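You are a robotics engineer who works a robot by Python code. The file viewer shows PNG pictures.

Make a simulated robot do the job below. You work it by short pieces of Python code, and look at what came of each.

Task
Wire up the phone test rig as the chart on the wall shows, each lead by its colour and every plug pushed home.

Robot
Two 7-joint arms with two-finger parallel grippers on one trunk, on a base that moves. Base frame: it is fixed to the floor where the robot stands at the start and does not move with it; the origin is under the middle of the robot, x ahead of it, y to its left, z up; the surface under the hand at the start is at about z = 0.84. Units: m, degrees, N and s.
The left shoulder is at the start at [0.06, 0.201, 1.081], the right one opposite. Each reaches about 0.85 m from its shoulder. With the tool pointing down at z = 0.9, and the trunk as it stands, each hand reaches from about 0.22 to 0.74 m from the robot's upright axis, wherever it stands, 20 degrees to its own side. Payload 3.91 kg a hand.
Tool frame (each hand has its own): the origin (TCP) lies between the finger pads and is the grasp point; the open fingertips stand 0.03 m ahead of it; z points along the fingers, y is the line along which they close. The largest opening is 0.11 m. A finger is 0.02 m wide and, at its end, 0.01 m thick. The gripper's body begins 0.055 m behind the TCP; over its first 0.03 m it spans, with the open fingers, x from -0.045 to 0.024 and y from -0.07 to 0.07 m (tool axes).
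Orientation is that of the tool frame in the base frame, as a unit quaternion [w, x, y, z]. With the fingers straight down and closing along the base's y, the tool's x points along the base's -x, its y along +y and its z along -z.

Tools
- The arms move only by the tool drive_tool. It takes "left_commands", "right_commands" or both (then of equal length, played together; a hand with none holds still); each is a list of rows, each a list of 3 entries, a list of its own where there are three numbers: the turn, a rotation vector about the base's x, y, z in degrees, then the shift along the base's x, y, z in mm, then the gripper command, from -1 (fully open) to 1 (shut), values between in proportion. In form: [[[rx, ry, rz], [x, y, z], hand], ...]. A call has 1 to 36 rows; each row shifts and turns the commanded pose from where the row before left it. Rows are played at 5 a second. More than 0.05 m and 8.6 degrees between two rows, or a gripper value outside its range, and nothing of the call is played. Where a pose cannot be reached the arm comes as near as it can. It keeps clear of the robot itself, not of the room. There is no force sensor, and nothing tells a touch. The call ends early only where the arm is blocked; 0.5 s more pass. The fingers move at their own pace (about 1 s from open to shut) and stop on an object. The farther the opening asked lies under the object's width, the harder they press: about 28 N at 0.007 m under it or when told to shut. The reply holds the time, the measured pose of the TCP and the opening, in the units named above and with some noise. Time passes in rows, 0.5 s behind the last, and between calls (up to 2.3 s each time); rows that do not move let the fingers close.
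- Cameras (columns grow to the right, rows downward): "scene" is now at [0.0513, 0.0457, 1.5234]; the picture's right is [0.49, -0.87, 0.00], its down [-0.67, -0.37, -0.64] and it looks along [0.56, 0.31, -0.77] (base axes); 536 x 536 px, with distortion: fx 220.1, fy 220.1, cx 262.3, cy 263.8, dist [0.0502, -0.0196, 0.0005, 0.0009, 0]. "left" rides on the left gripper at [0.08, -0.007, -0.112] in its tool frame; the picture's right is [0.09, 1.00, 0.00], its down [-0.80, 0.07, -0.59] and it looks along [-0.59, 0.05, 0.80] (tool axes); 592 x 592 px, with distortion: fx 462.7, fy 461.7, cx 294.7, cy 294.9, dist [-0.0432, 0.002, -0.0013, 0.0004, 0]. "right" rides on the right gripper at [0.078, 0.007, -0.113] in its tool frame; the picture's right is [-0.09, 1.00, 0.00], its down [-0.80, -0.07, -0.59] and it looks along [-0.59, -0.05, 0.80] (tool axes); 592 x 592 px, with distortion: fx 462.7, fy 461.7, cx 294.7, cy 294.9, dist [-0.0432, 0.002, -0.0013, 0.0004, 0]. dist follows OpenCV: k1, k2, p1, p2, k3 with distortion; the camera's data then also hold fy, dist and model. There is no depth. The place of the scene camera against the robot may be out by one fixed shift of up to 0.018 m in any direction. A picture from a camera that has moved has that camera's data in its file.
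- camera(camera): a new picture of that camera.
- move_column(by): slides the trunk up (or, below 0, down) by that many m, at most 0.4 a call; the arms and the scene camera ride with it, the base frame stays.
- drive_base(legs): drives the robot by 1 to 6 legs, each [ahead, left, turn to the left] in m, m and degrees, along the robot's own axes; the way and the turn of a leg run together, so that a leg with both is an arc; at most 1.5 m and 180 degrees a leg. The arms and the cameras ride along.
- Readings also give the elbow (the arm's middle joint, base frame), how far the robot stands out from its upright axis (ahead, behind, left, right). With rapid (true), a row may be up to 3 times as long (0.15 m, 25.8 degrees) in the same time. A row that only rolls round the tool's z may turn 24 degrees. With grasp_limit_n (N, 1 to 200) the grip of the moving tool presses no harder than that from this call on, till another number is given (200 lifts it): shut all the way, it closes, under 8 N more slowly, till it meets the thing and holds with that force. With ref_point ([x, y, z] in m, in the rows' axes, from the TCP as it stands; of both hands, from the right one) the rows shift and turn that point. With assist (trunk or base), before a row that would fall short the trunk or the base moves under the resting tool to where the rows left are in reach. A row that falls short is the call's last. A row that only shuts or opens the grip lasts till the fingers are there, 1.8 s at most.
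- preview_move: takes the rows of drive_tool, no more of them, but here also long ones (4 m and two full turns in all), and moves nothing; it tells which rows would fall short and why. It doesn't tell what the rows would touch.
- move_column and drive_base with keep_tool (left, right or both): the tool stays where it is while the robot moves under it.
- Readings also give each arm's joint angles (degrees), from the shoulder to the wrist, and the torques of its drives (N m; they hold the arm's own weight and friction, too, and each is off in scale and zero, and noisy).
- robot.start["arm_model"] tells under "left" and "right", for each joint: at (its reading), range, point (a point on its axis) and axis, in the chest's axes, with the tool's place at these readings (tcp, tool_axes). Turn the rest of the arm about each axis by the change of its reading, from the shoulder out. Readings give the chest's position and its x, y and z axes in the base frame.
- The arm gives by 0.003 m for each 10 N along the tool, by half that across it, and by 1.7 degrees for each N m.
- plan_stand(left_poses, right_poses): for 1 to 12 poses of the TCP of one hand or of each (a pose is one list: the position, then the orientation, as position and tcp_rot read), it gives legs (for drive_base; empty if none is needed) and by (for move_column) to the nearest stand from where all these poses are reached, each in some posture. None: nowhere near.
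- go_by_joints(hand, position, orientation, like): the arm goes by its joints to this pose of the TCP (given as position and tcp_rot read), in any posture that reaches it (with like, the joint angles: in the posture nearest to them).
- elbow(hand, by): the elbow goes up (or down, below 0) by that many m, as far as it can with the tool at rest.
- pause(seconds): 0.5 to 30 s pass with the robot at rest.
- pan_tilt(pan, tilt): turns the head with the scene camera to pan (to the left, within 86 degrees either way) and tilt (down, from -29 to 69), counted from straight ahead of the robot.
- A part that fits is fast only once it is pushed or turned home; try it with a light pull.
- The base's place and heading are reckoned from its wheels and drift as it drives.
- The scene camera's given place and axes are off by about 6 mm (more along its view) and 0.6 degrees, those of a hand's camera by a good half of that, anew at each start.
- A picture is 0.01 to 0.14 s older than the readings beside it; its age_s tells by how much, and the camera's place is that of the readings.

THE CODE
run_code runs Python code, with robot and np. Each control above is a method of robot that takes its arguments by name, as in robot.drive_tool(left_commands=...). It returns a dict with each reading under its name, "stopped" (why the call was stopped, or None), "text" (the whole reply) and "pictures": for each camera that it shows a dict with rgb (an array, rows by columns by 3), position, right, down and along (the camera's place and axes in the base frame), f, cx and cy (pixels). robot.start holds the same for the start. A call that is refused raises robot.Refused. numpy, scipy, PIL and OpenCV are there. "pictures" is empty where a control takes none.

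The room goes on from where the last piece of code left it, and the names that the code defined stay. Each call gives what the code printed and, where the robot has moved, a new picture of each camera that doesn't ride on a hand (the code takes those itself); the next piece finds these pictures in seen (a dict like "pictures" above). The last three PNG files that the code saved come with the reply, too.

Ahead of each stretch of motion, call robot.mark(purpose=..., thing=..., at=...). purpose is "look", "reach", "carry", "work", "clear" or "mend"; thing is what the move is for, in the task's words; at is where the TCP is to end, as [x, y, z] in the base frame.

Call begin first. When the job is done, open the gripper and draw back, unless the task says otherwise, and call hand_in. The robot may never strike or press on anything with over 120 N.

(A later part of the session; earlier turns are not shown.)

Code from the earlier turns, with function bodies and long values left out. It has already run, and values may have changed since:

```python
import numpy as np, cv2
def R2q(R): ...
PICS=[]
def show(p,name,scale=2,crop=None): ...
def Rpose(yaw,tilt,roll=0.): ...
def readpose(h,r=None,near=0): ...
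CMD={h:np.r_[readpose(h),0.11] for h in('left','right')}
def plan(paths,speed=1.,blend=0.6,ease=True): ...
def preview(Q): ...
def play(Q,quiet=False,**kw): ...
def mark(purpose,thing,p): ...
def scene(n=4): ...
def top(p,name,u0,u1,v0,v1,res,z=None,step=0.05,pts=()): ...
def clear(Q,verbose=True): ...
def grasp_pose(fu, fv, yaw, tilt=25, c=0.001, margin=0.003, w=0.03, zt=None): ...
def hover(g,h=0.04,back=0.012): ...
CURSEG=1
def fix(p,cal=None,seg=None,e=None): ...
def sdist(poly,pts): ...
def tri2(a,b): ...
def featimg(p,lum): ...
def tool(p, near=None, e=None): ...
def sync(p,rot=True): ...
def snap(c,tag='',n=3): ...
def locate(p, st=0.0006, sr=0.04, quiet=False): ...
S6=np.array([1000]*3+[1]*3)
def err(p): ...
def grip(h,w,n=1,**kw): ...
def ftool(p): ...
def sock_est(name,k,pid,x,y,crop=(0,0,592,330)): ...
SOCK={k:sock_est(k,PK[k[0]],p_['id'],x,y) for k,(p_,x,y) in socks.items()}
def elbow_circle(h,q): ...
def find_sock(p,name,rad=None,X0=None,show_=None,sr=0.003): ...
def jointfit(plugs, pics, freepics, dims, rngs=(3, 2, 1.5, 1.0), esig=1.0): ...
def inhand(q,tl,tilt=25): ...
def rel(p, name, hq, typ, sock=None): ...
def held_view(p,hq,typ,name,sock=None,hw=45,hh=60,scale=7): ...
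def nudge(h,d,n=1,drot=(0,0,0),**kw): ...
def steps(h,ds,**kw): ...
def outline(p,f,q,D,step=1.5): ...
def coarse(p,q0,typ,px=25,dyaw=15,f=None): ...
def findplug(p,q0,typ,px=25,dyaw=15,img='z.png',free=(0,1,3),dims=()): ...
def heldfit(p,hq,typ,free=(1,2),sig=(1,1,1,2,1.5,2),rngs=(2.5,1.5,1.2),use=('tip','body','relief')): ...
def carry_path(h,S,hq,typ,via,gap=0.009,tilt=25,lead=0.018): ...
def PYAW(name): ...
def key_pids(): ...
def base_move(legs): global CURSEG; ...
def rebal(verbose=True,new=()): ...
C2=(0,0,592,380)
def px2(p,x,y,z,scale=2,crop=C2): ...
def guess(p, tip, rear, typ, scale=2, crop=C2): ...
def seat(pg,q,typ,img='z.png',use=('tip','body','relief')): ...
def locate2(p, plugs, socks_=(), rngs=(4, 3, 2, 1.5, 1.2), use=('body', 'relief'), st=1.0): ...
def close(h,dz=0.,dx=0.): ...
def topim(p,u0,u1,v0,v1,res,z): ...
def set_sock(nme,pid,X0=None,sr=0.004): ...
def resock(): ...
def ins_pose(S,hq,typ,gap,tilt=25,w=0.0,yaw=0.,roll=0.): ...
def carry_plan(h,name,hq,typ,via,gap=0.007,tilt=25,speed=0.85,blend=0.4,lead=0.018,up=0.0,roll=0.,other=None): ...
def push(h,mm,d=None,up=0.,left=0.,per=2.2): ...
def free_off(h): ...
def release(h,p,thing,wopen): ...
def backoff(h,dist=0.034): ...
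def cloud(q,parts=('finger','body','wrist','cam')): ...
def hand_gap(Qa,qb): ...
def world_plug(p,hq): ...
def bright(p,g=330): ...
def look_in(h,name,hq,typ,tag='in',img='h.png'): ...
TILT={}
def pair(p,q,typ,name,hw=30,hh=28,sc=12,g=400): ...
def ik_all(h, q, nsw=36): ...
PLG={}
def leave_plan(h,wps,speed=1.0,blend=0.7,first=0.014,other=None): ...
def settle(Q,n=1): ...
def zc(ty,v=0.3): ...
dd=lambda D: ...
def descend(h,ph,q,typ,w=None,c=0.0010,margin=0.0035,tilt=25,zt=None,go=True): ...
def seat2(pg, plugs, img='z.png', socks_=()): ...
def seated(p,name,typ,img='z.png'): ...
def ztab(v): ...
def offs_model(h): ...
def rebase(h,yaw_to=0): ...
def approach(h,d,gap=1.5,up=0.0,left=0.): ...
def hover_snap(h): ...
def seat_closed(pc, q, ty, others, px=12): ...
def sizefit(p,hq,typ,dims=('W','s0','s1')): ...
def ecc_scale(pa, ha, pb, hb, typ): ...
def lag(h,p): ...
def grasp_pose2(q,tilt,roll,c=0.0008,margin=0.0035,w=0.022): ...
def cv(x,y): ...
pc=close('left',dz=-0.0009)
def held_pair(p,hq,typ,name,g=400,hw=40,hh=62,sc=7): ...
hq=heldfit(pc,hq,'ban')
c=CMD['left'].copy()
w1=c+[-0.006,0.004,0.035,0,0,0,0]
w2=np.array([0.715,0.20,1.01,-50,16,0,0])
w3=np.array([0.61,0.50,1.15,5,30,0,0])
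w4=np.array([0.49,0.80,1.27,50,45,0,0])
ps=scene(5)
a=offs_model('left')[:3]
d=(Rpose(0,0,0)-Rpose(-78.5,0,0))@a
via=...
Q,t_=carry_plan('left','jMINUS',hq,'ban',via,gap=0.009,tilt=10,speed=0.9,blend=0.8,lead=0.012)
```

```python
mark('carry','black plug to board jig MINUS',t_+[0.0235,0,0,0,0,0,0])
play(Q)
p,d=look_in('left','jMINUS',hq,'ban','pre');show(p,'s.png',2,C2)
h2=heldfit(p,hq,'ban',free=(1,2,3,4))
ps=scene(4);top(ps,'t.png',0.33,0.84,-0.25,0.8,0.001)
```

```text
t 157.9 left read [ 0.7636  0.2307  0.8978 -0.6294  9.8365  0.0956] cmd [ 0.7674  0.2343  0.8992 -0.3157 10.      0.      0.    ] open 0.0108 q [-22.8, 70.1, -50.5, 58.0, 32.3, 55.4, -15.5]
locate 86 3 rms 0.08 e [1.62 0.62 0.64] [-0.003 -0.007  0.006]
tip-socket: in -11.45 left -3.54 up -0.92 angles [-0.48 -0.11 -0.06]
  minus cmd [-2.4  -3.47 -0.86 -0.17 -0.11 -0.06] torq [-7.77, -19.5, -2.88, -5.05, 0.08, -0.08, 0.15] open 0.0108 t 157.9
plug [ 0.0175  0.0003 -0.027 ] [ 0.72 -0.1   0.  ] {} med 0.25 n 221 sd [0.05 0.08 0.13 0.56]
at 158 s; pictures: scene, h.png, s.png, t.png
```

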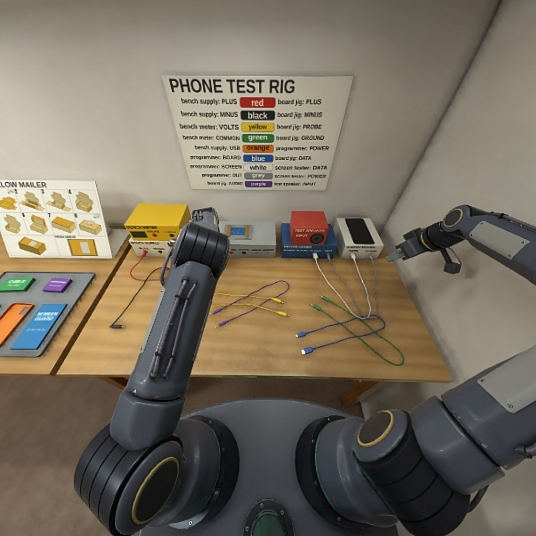

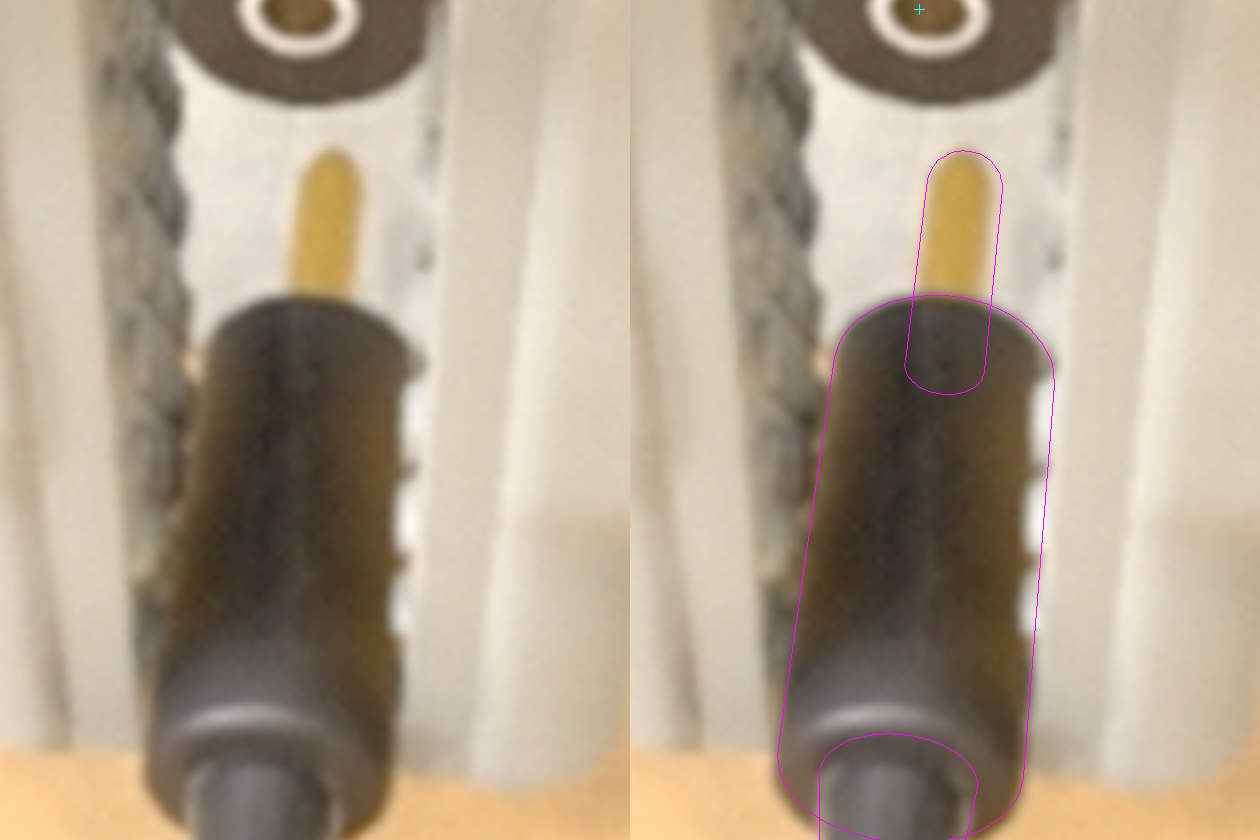

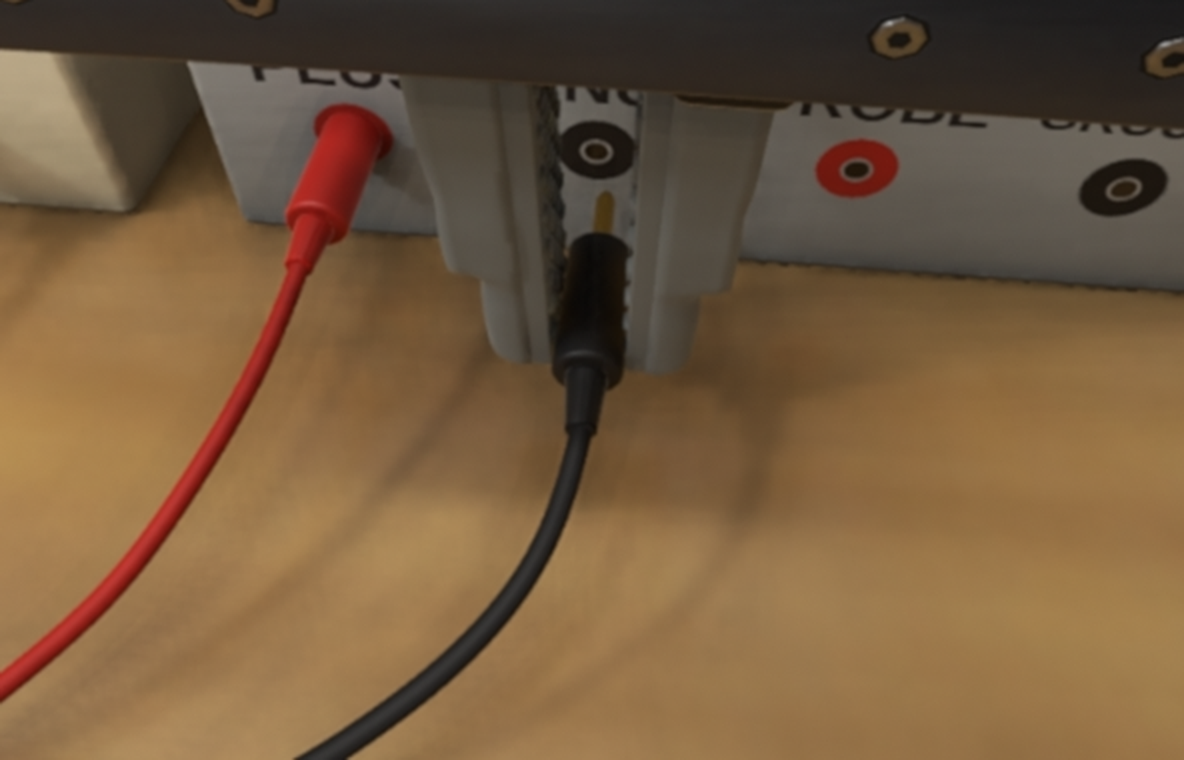

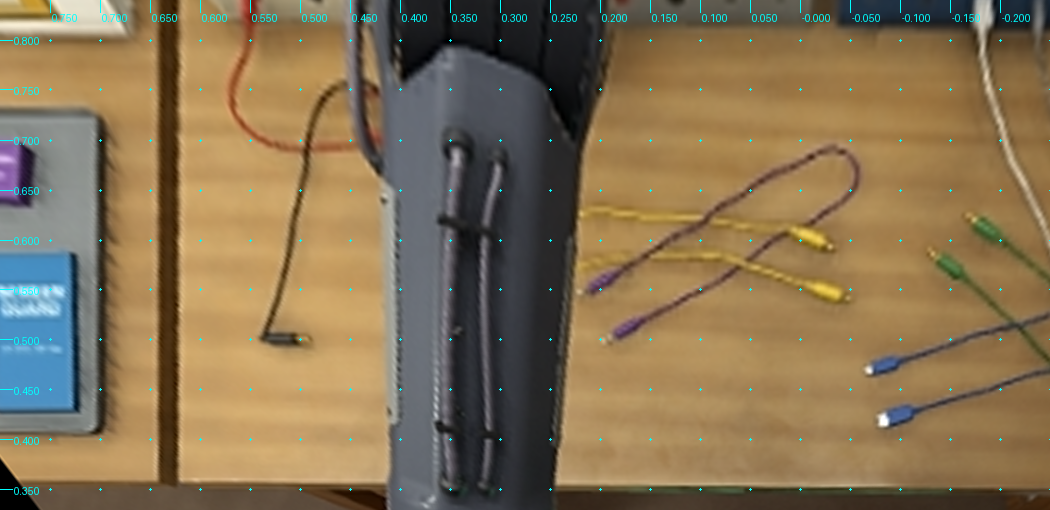

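```python
for n_ in('jMINUS','jPROBE','jGROUND'):
    S_,sc_=find_sock(p,n_,rad=(0.0035,0.0035));print(n_,np.round((S_-SOCK[n_])*1000,2),sc_)
```

```text
jMINUS [-0.   -0.5  -0.06] 0.979
jPROBE [-0.   -0.35  0.03] 0.985
jGROUND [-0.   -0.12  0.08] 0.984
at 158 s; pictures: none, as the robot has not moved
```

```python
SOCK['jMINUS'][1]-=0.0004;hq[1]=0.0001
d=rel(p,'jMINUS',hq,'ban')
approach('left',d,gap=2.5)
p,d=look_in('left','jMINUS',hq,'ban','near')
for n_ in('jPROBE','jGROUND'):
    S_,sc_=find_sock(p,n_,rad=(0.0035,0.0035));print(n_,np.round((S_-SOCK[n_])*1000,2),sc_)
```

```text
tip-socket: in -11.45 left -2.91 up -0.92 angles [-0.48 -0.11 -0.06]
locate 87 9 rms 0.09 e [0.32 0.26 1.49] [-0.006 -0.016  0.002]
tip-socket: in -2.30 left 0.99 up 0.84 angles [-0.46 -0.19 -0.02]
  minus cmd [-2.16 -2.52  0.02 -0.14 -0.19 -0.02] torq [-7.64, -19.14, -2.53, -4.84, 0.15, -0.21, 0.17] open 0.0108 t 158.7
jPROBE [-0.   -0.17 -0.04] 0.979
jGROUND [-0.   -0.23 -0.01] 0.986
at 159 s; pictures: scene, h.png
```

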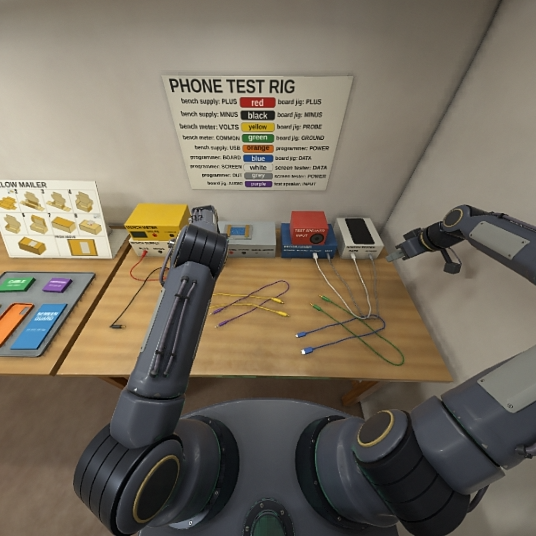

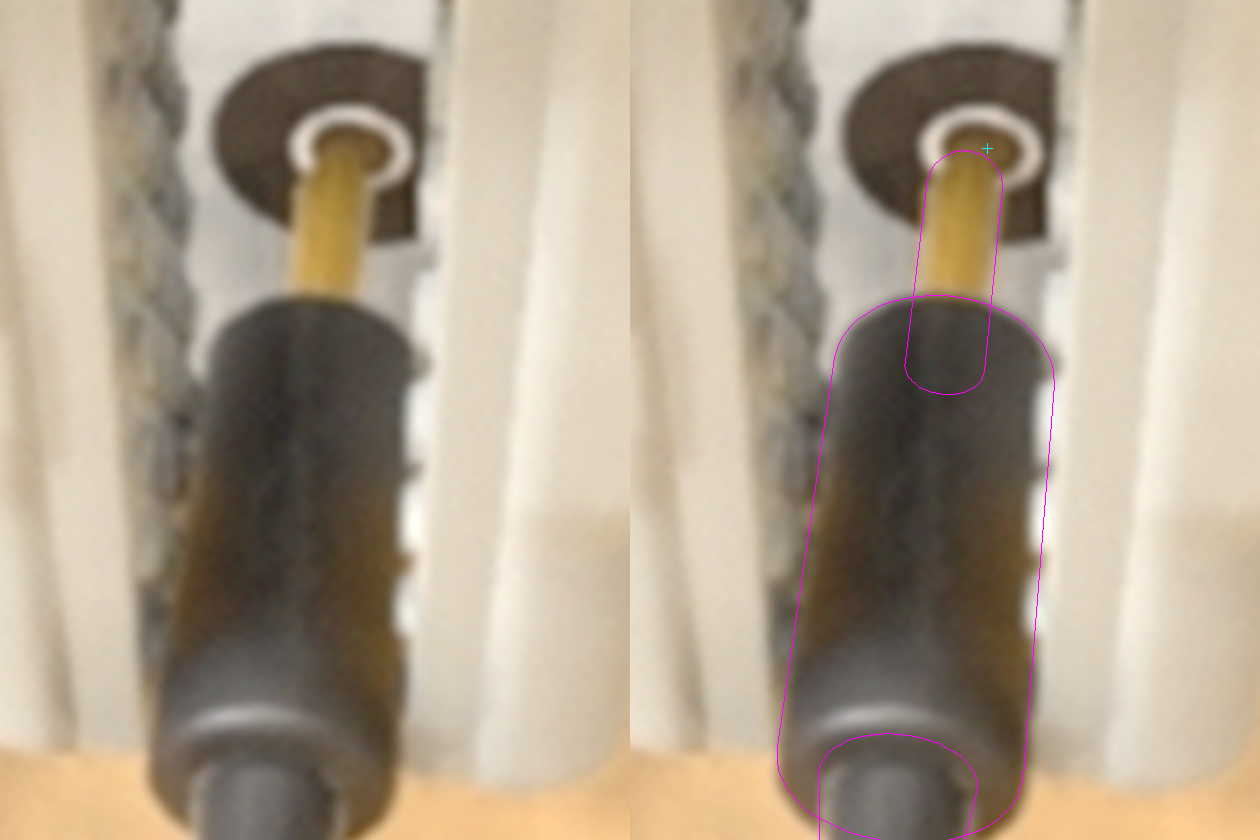

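```python
SOCK['jMINUS'][1]+=0.0003
push('left',9.5,np.array([-2.3,0.7,0.6]))
p,d=look_in('left','jMINUS',hq,'ban','in');print('lag',lag('left',p))
```

```text
locate 88 10 rms 0.09 e [1.46 0.99 2.12] [ 0.037 -0.017  0.009]
tip-socket: in 4.80 left 0.05 up -0.05 angles [-0.46 -0.42 -0.02]
  minus cmd [-4.45 -2.46 -0.14 -0.15 -0.42 -0.02] torq [-7.21, -21.06, -2.61, -6.61, 0.28, -1.0, 0.16] open 0.0108 t 160.2
lag 2.2861747508083896
at 160 s; pictures: scene, h.png
```

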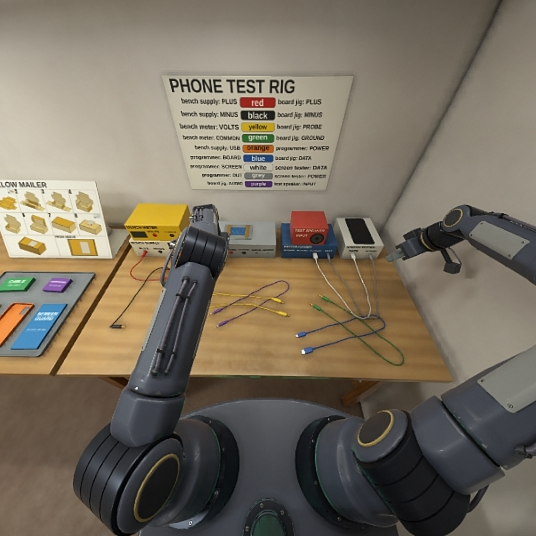

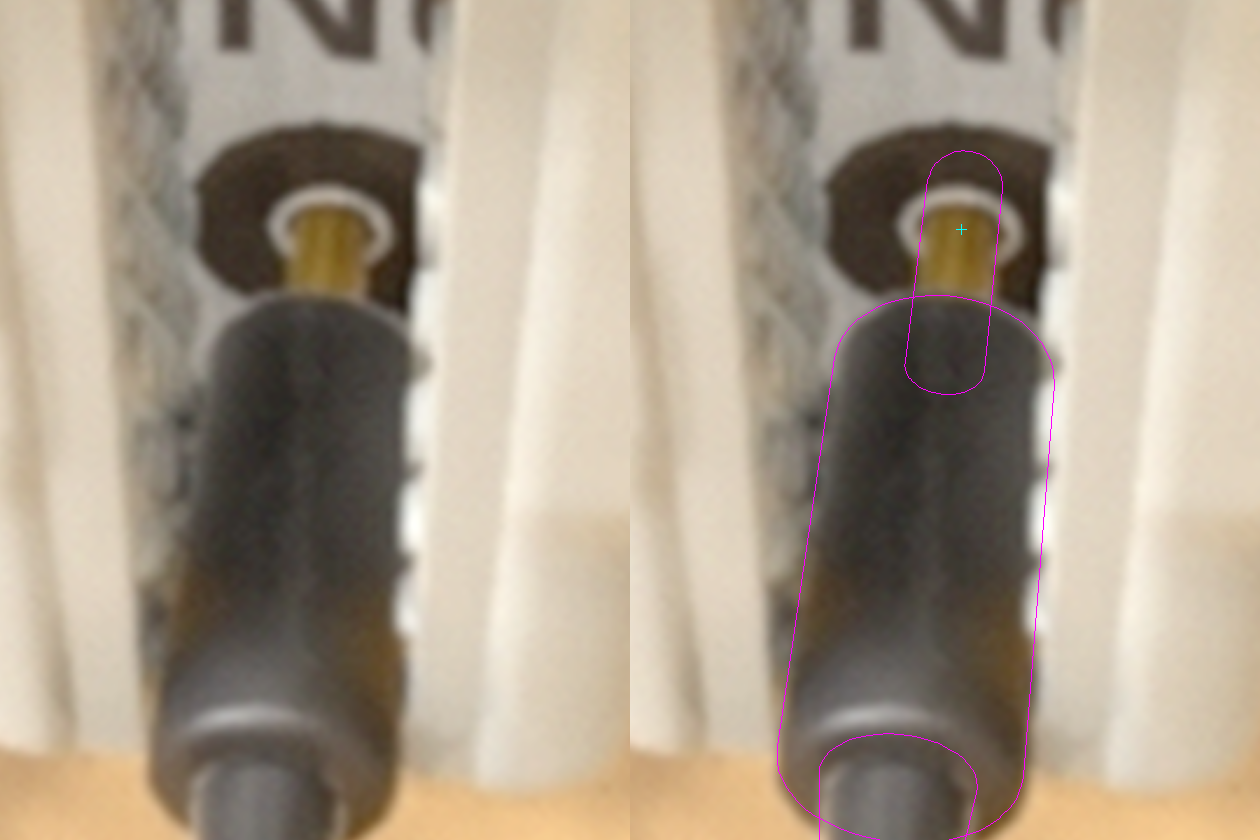

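```python
push('left',14.5-d[0]+6.0-lag('left',p),per=2.8)
p,d=look_in('left','jMINUS',hq,'ban','home');print('lag',lag('left',p))
```

```text
locate 89 14 rms 0.18 e [0.6  1.04 0.83] [-0.003 -0.018  0.053]
tip-socket: in 14.83 left 0.03 up 0.01 angles [-0.5  -1.01 -0.12]
  minus cmd [-7.55 -2.41  0.25 -0.18 -1.01 -0.12] torq [-7.0, -22.09, -3.33, -8.87, 0.29, -3.08, 0.23] open 0.0108 t 161.6
lag 5.38631163193537
at 162 s; pictures: scene, h.png
```

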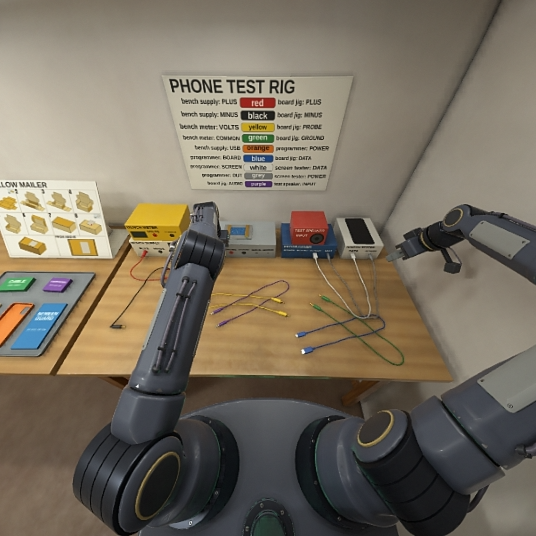

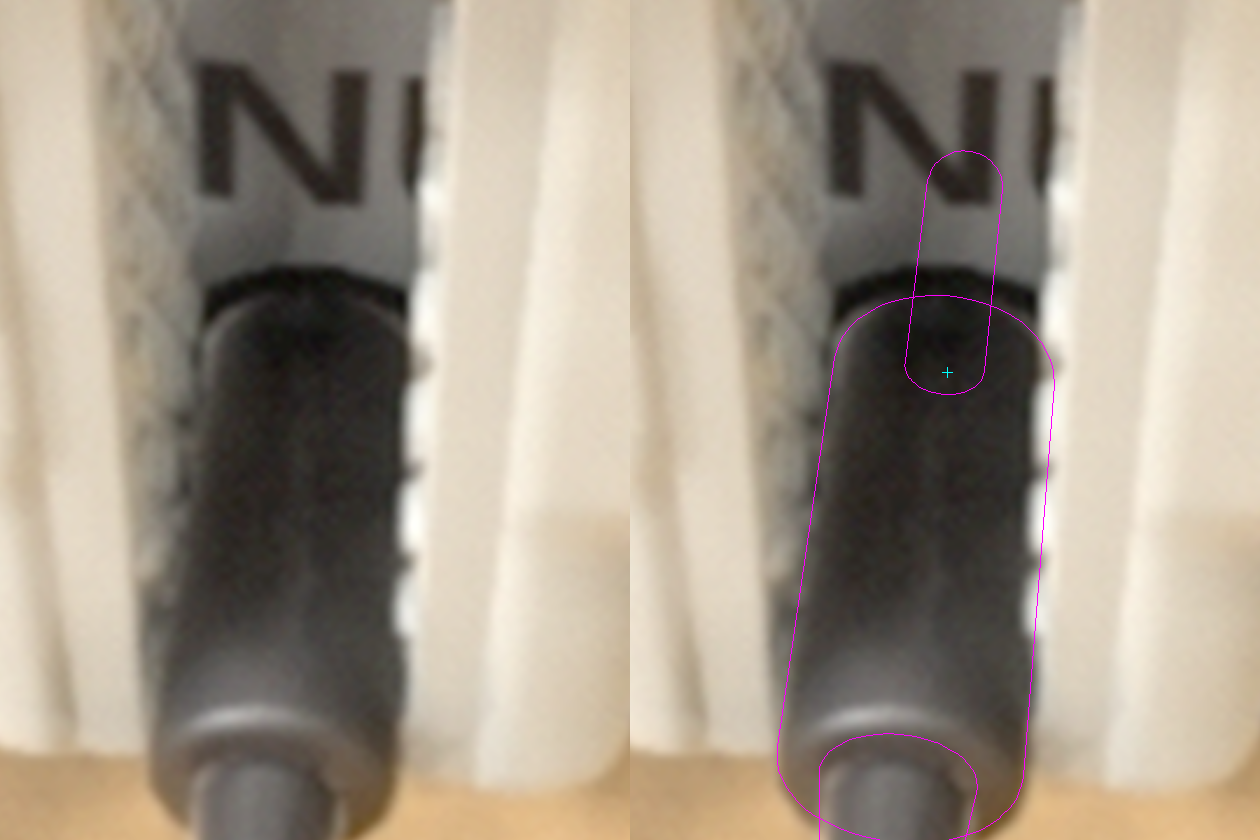

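```python
release('left',p,'black plug in board jig MINUS',0.025);TILT.pop('left')
mid=np.array([0.635,0.335,0.985,-42,20,0,0.025])
g=grasp_pose(0.494,0.505,-92,w=0.025)
Q=leave_plan('left',[np.array([0.745,0.25,0.975,-10,13,0,0.025]),mid],speed=1,blend=0.7);clear(Q['left']);r=preview(Q)
if 'every row' in r['text']:
    mark('reach','black lead, second plug',g);play(Q)
    p=snap('left','mid',5);locate(p);show(p,'h.png',2);top(fix(p),'t.png',0.45,0.82,0.1,0.55,0.0004)
```

```text
clearance [(('finger', 'jig'), np.float64(4.3)), (('finger', 'table'), np.float64(41.7)), (('body', 'jig'), np.float64(51.8)), (('body', 'met'), np.float64(54.7))]
9 rows: every row is in reach
t 164.7 left read [  0.6337   0.3348   0.9848 -42.1739  19.8885  -0.0424] cmd [  0.635   0.335   0.985 -42.     20.      0.      0.025] open 0.0245 q [-14.5, 34.5, -39.8, 91.3, 27.0, 47.4, -78.2]
locate 90 8 rms 0.09 e [1.66 1.55 0.75] [ 0.03  -0.04   0.013]
at 165 s; pictures: scene, h.png, t.png
```

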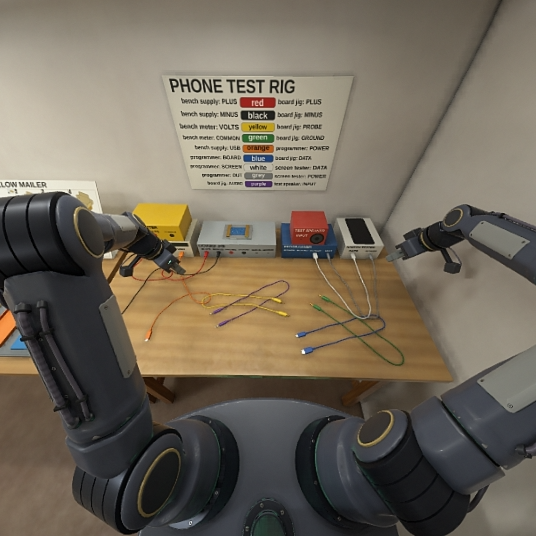

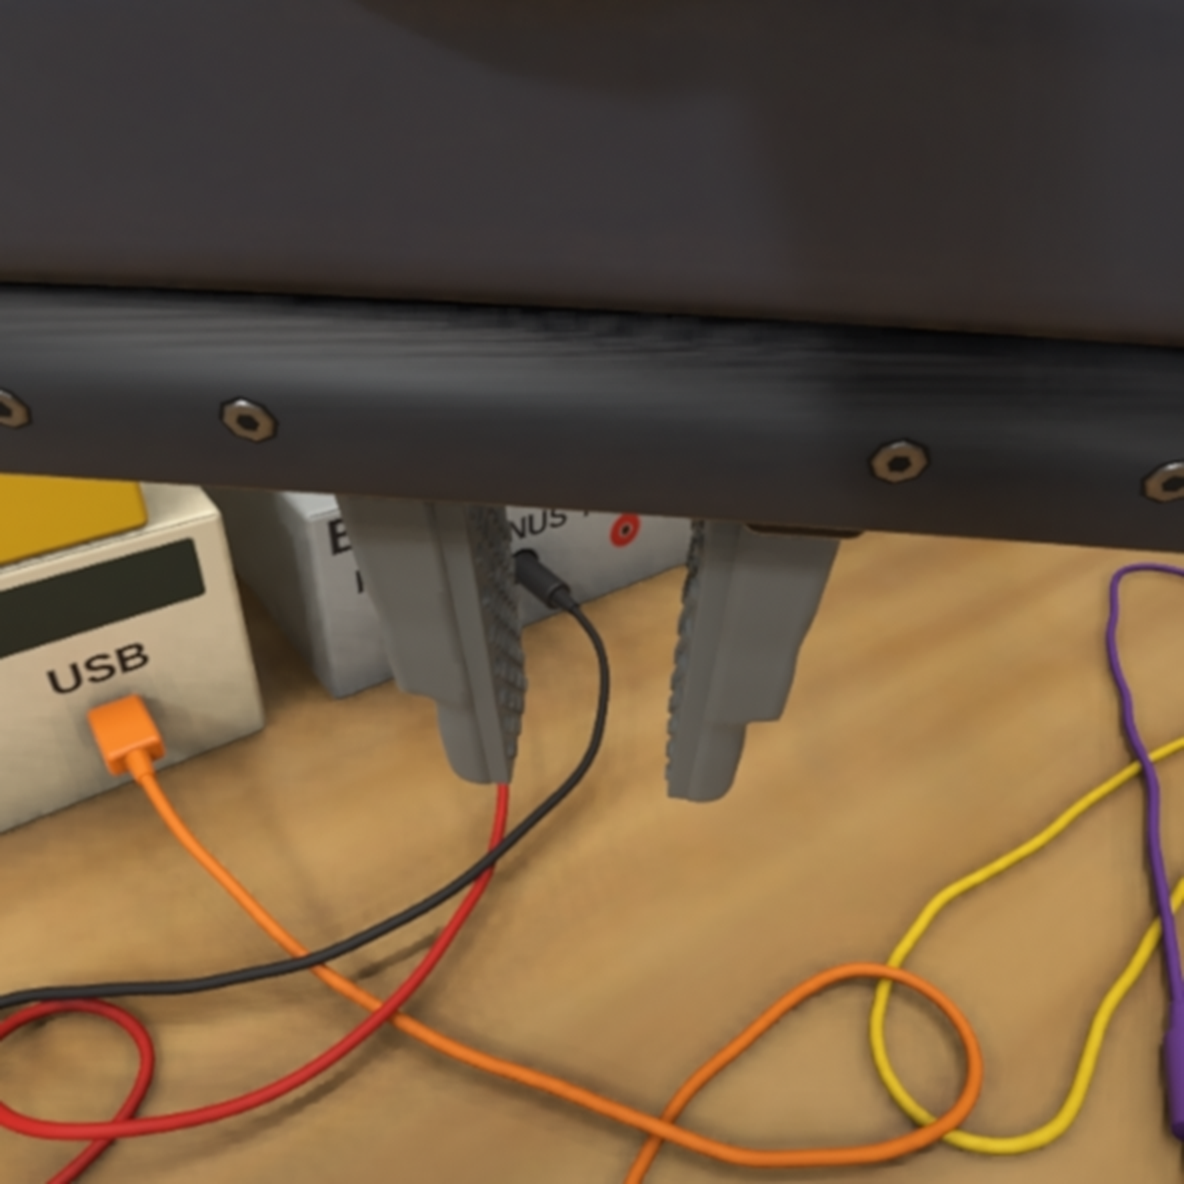

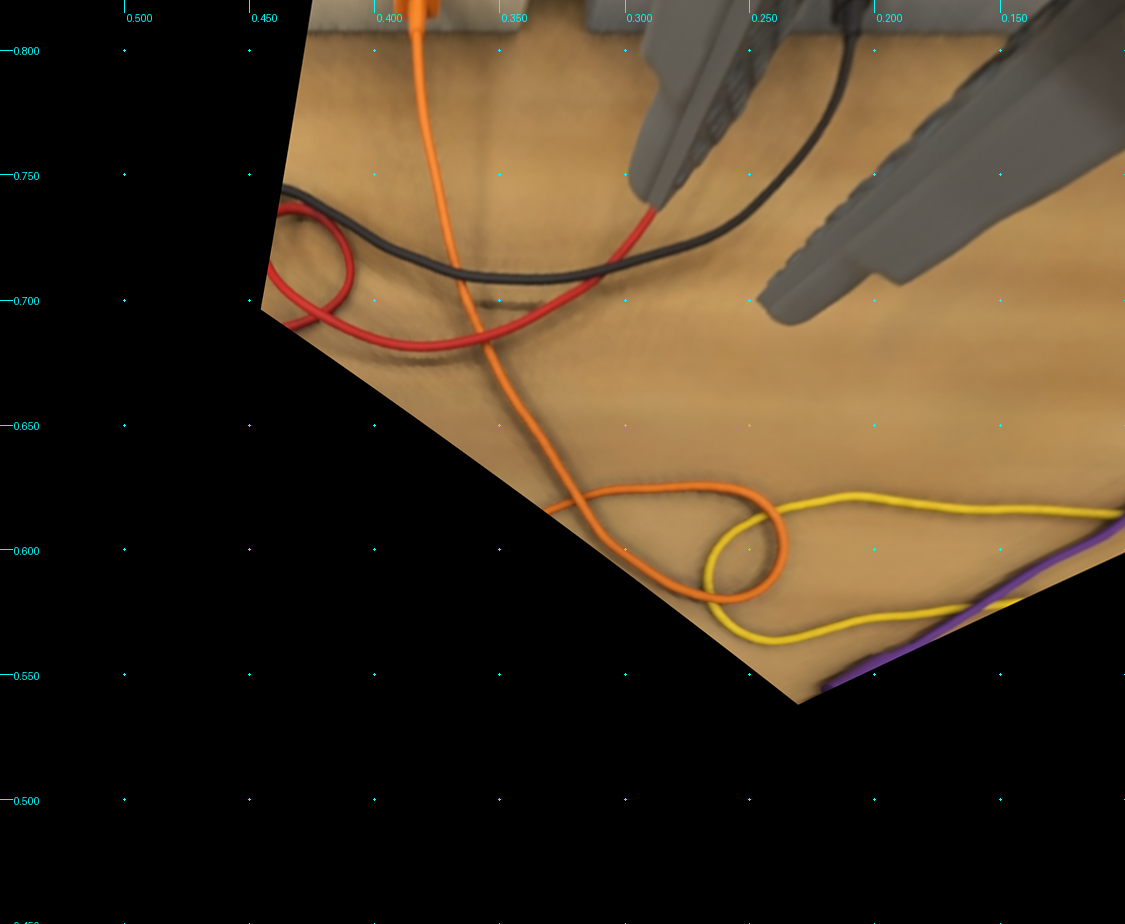

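```python
hv=hover(g,0.05)
Q=plan({'left':[np.array([0.53,0.48,0.965,-80,24,0,0.025]),hv]},speed=1,blend=0.8);clear(Q['left']);r=preview(Q)
if 'every row' in r['text']:
    play(Q);ph=hover_snap('left');show(ph,'h.png',2,C2)
    q=findplug(ph,np.array([0.494,0.505,zc('ban',0.5),-92,0,0]),'ban',px=40,dyaw=12)
```

```text
clearance [(('finger', 'table'), np.float64(51.0)), (('cam', 'mat'), np.float64(85.3)), (('body', 'mat'), np.float64(119.2)), (('wrist', 'mat'), np.float64(119.2))]
9 rows: every row is in reach
t 167.6 left read [  0.4958   0.5416   0.9214 -92.0684  24.7898  -0.0502] cmd [  0.4953   0.5417   0.9228 -92.      25.       0.       0.025 ] open 0.0245 q [28.0, 39.6, -30.2, 75.2, 21.4, 74.9, -151.7]
locate: no features
tool [  0.4924   0.5398   0.9208 -91.7954  24.6761  -0.1202] minus cmd [-2.9  -1.94 -2.02  0.2  -0.32 -0.12] open 0.0245
coarse [  0.4877   0.5086   0.8462 -90.       0.       0.    ] 3.43
plug [0.4879 0.5085 0.8462] [-89.83   0.     0.  ] {} med 0.16 n 174 sd [0.04 0.09 0.16]
at 168 s; pictures: scene, h.png, z.png
```

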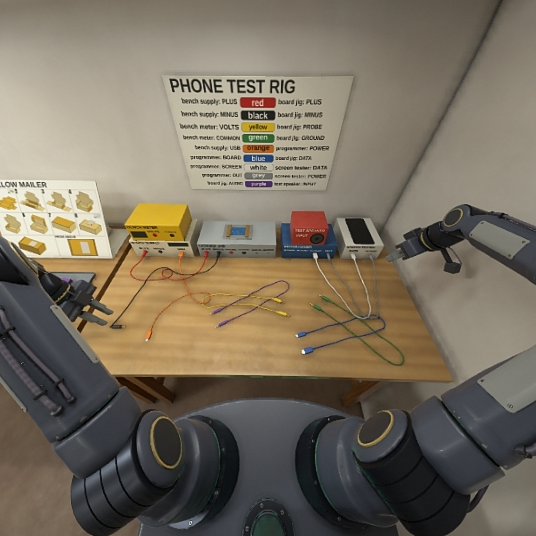

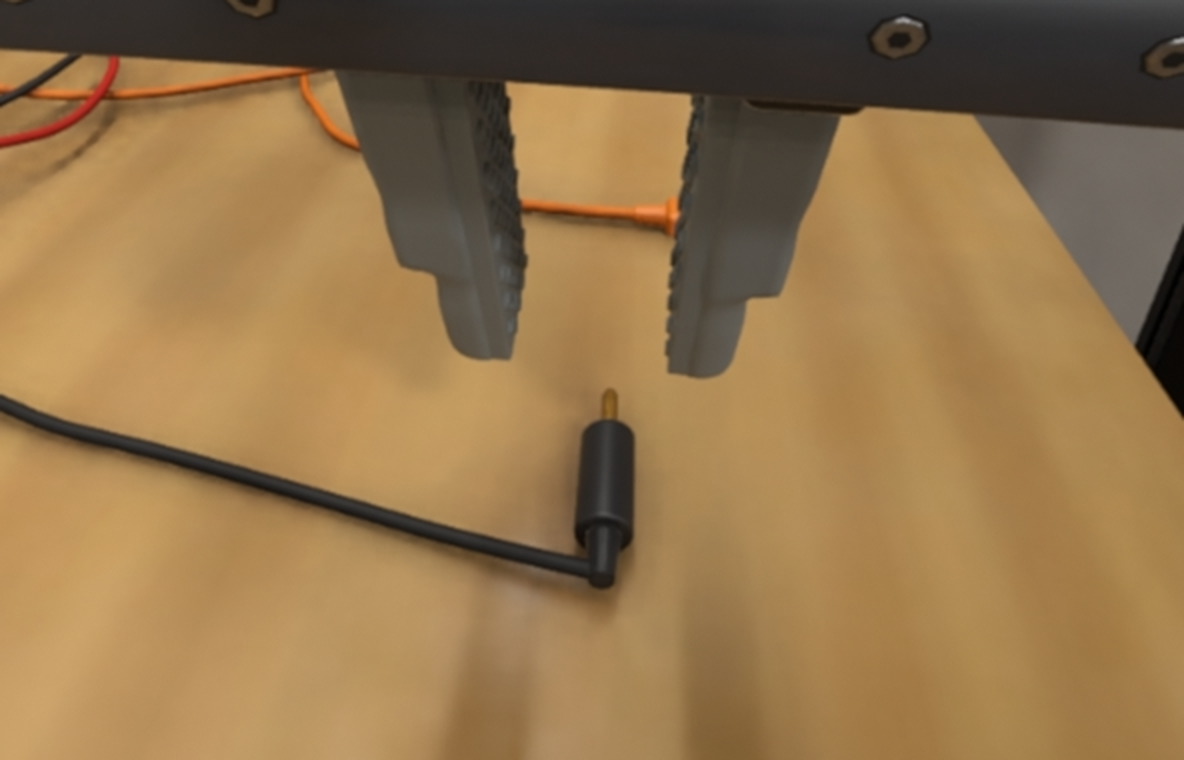

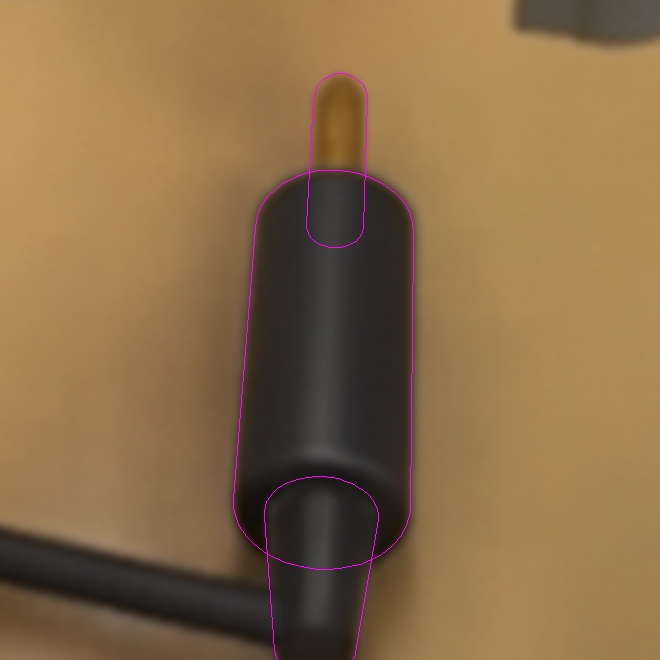

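```python
PLG['b2']=q.copy()
pg=descend('left',ph,q,'ban',w=0.025,c=0.0011)
hz=seat2(pg,[(q,'ban')]);show(pg,'h.png',2,C2)
```

```text
clearance [(('finger', 'table'), np.float64(1.4)), (('cam', 'mat'), np.float64(35.7)), (('cam', 'table'), np.float64(70.3)), (('body', 'table'), np.float64(72.5))]
locate: no features
tool [  0.4869   0.5339   0.8739 -90.0886  25.2778   0.1429] minus cmd [-0.9   0.15  0.7  -0.26  0.28  0.14] open 0.0245
read-cmd [ 1.96  2.65  1.51 -0.28  0.28  0.27] q [30.8, 43.3, -28.2, 77.8, 23.8, 68.6, -153.3] torq [-4.95, -17.13, -0.58, -3.77, 0.33, 0.4, 0.17]
shift [-0.02 -1.2  -0.63]
tool [  0.4873   0.5328   0.8733 -90.0886  25.2778   0.1429] minus cmd [-0.56 -1.01  0.07 -0.26  0.28  0.14] open 0.0245
inhand [ 0.0241  0.0006 -0.0272  0.2589 -0.2784 -0.1417] tip clearance 1.2 margin 2.4
at 169 s; pictures: scene, z.png, h.png
```

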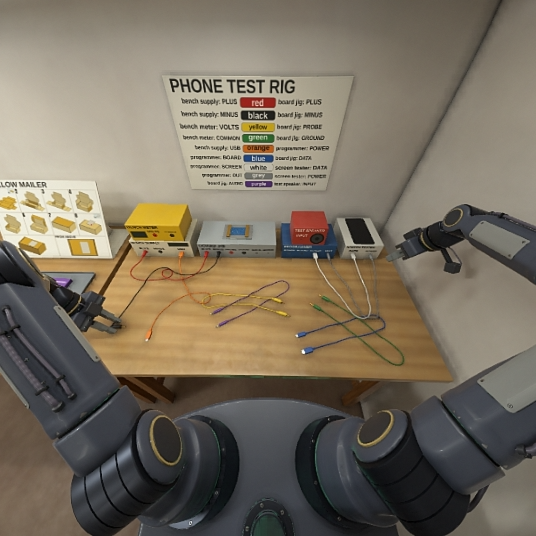

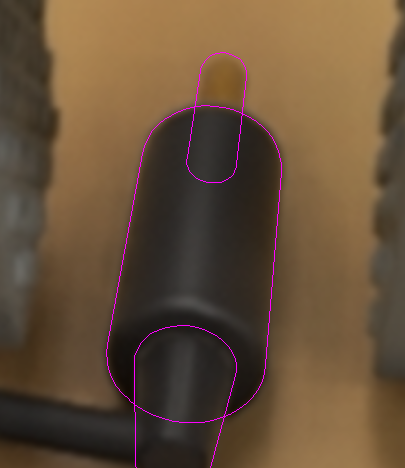

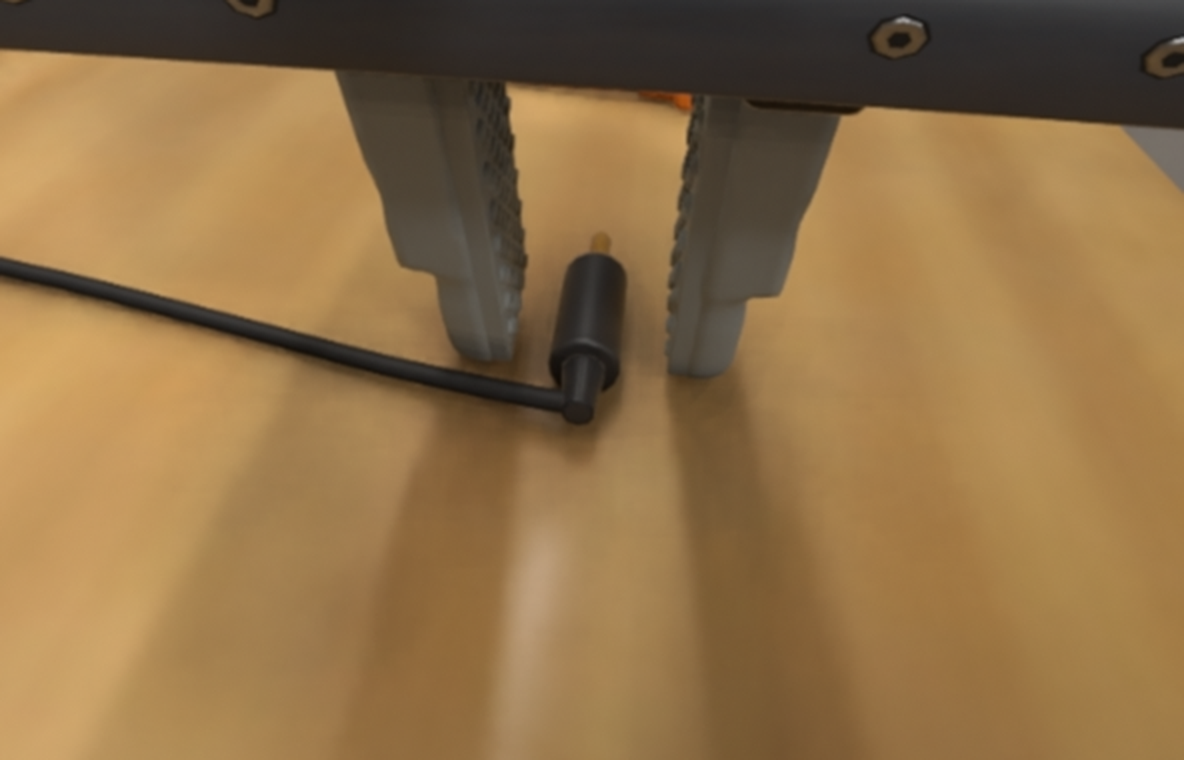

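```python
pc=close('left',dx=-0.0006);pc['tilt']=25
hq=heldfit(pc,[hz[0]+0.0004,0,hz[2],0,0,0],'ban');h2=heldfit(pc,hq,'ban',free=(0,1,2,3,4));held_pair(pc,hq,'ban','h.png')
c=CMD['left'].copy()
offL=np.array([0.0022,0.0025,0.0003])
via=[c+[-0.004,0.002,0.035,2,0,0,0],np.array([0.445,0.565,1.02,-60,25,0,0]),np.array([0.58,0.545,0.99,-22,25,0,0]),np.array([0.70,0.485,0.925,-3,25,0,0])]
Q,t_=carry_plan('left','sMINUS',hq,'ban',via,gap=0.009,speed=1,blend=0.8,lead=0.014)
clear(Q['left']);preview(Q);print(t_,elbow_circle('left',t_+[0.03,0,0,0,0,0,0]))
print('read-cmd',np.round((readpose('left',near=CMD['left'][3])-CMD['left'][:6])*S6,2))
```

```text
open 0.0106
plug [ 0.0245 -0.0002 -0.0272] [0. 0. 0.] {} med 0.17 n 153 sd [0.04 0.06]
plug [ 0.0242 -0.0002 -0.0271] [ 0.29 -2.17  0.  ] {} med 0.16 n 153 sd [0.66 0.07 0.43 0.22 0.59]
clearance [(('finger', 'table'), np.float64(17.0)), (('finger', 'met'), np.float64(25.5)), (('finger', 'sup'), np.float64(25.6)), (('body', 'met'), np.float64(29.3))]
17 rows: every row is in reach
[ 0.7617  0.4759  0.8996 -0.3402 25.      0.      0.    ] (np.float64(0.5945628326434925), array([0.4455, 0.3635, 1.0826]), np.float64(0.1312088986112178), np.float64(0.24321837871256285))
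read-cmd [ 3.07  2.14  1.91 -0.3   0.34  0.18]
at 170 s; pictures: scene, h.png
```

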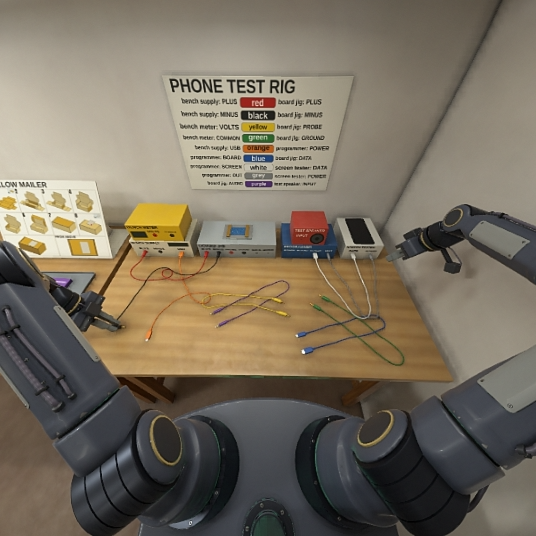

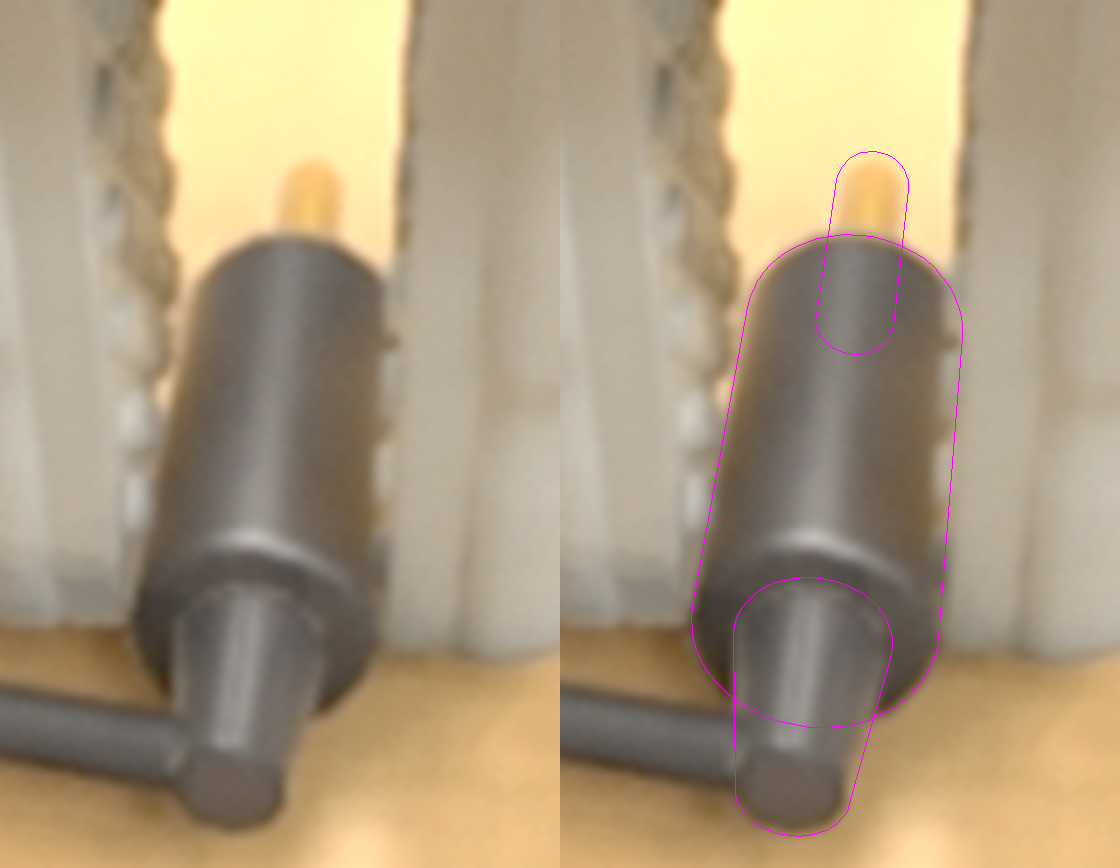

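```python
def sock_off(h,n=8):
    o=[tool(p_,0)[:3]-readpose(h,p_['rd'],0)[:3] for p_ in PICS if p_['cam']==h and p_['seg']==CURSEG and p_['tag'] in('pre','near','in')][-n:]
    return np.mean(o,0)
def rebase2(h):
    rd=np.mean([readpose(h,p_['rd'])[:3]-p_['cmd'][:3] for p_ in PICS[-2:]],0);d=rd+sock_off(h);CMD[h][:3]+=d;print('rebase2',np.round(d*1000,1))
print(sock_off('left')*1000)
rebase2('left');c=CMD['left'].copy();via[0]=c+[-0.004,0.002,0.035,2,0,0,0]
Q,t_=carry_plan('left','sMINUS',hq,'ban',via,gap=0.009,speed=1,blend=0.8,lead=0.014)
mark('carry','black plug to bench supply MINUS',t_+[0.0235,0,0,0,0,0,0])
play(Q)
p,d=look_in('left','sMINUS',hq,'ban','pre');show(p,'s.png',2,C2)
h2=heldfit(p,hq,'ban',free=(1,2,3,4));S_,sc_=find_sock(p,'sMINUS',rad=(0.0035,0.0035));print(np.round((S_-SOCK['sMINUS'])*1000,2),sc_)
```

```text
[-0.3035  0.2447  0.7897]
rebase2 [2.2 2.6 2.5]
t 174.3 left read [ 0.7611  0.4737  0.8997 -0.7973 25.2757 -0.1176] cmd [ 0.7617  0.4759  0.8996 -0.3402 25.      0.      0.    ] open 0.0106 q [3.8, 59.7, -43.1, 59.1, 42.9, 42.4, -49.9]
locate 94 9 rms 0.14 e [-0.87 -0.24 -0.14] [ 0.08   0.003 -0.041]
tip-socket: in -9.22 left -1.79 up 0.63 angles [-0.75  0.29 -0.18]
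  minus cmd [-0.35 -1.48  0.44 -0.41  0.29 -0.18] torq [-7.48, -19.46, -1.98, -5.21, 0.26, -0.23, 0.18] open 0.0106 t 174.3
plug [ 0.0245 -0.0003 -0.0274] [-0.57 -0.64  0.  ] {} med 0.18 n 161 sd [0.05 0.06 0.13 0.26]
[0.   0.05 0.03] 0.962
at 174 s; pictures: scene, h.png, s.png
```

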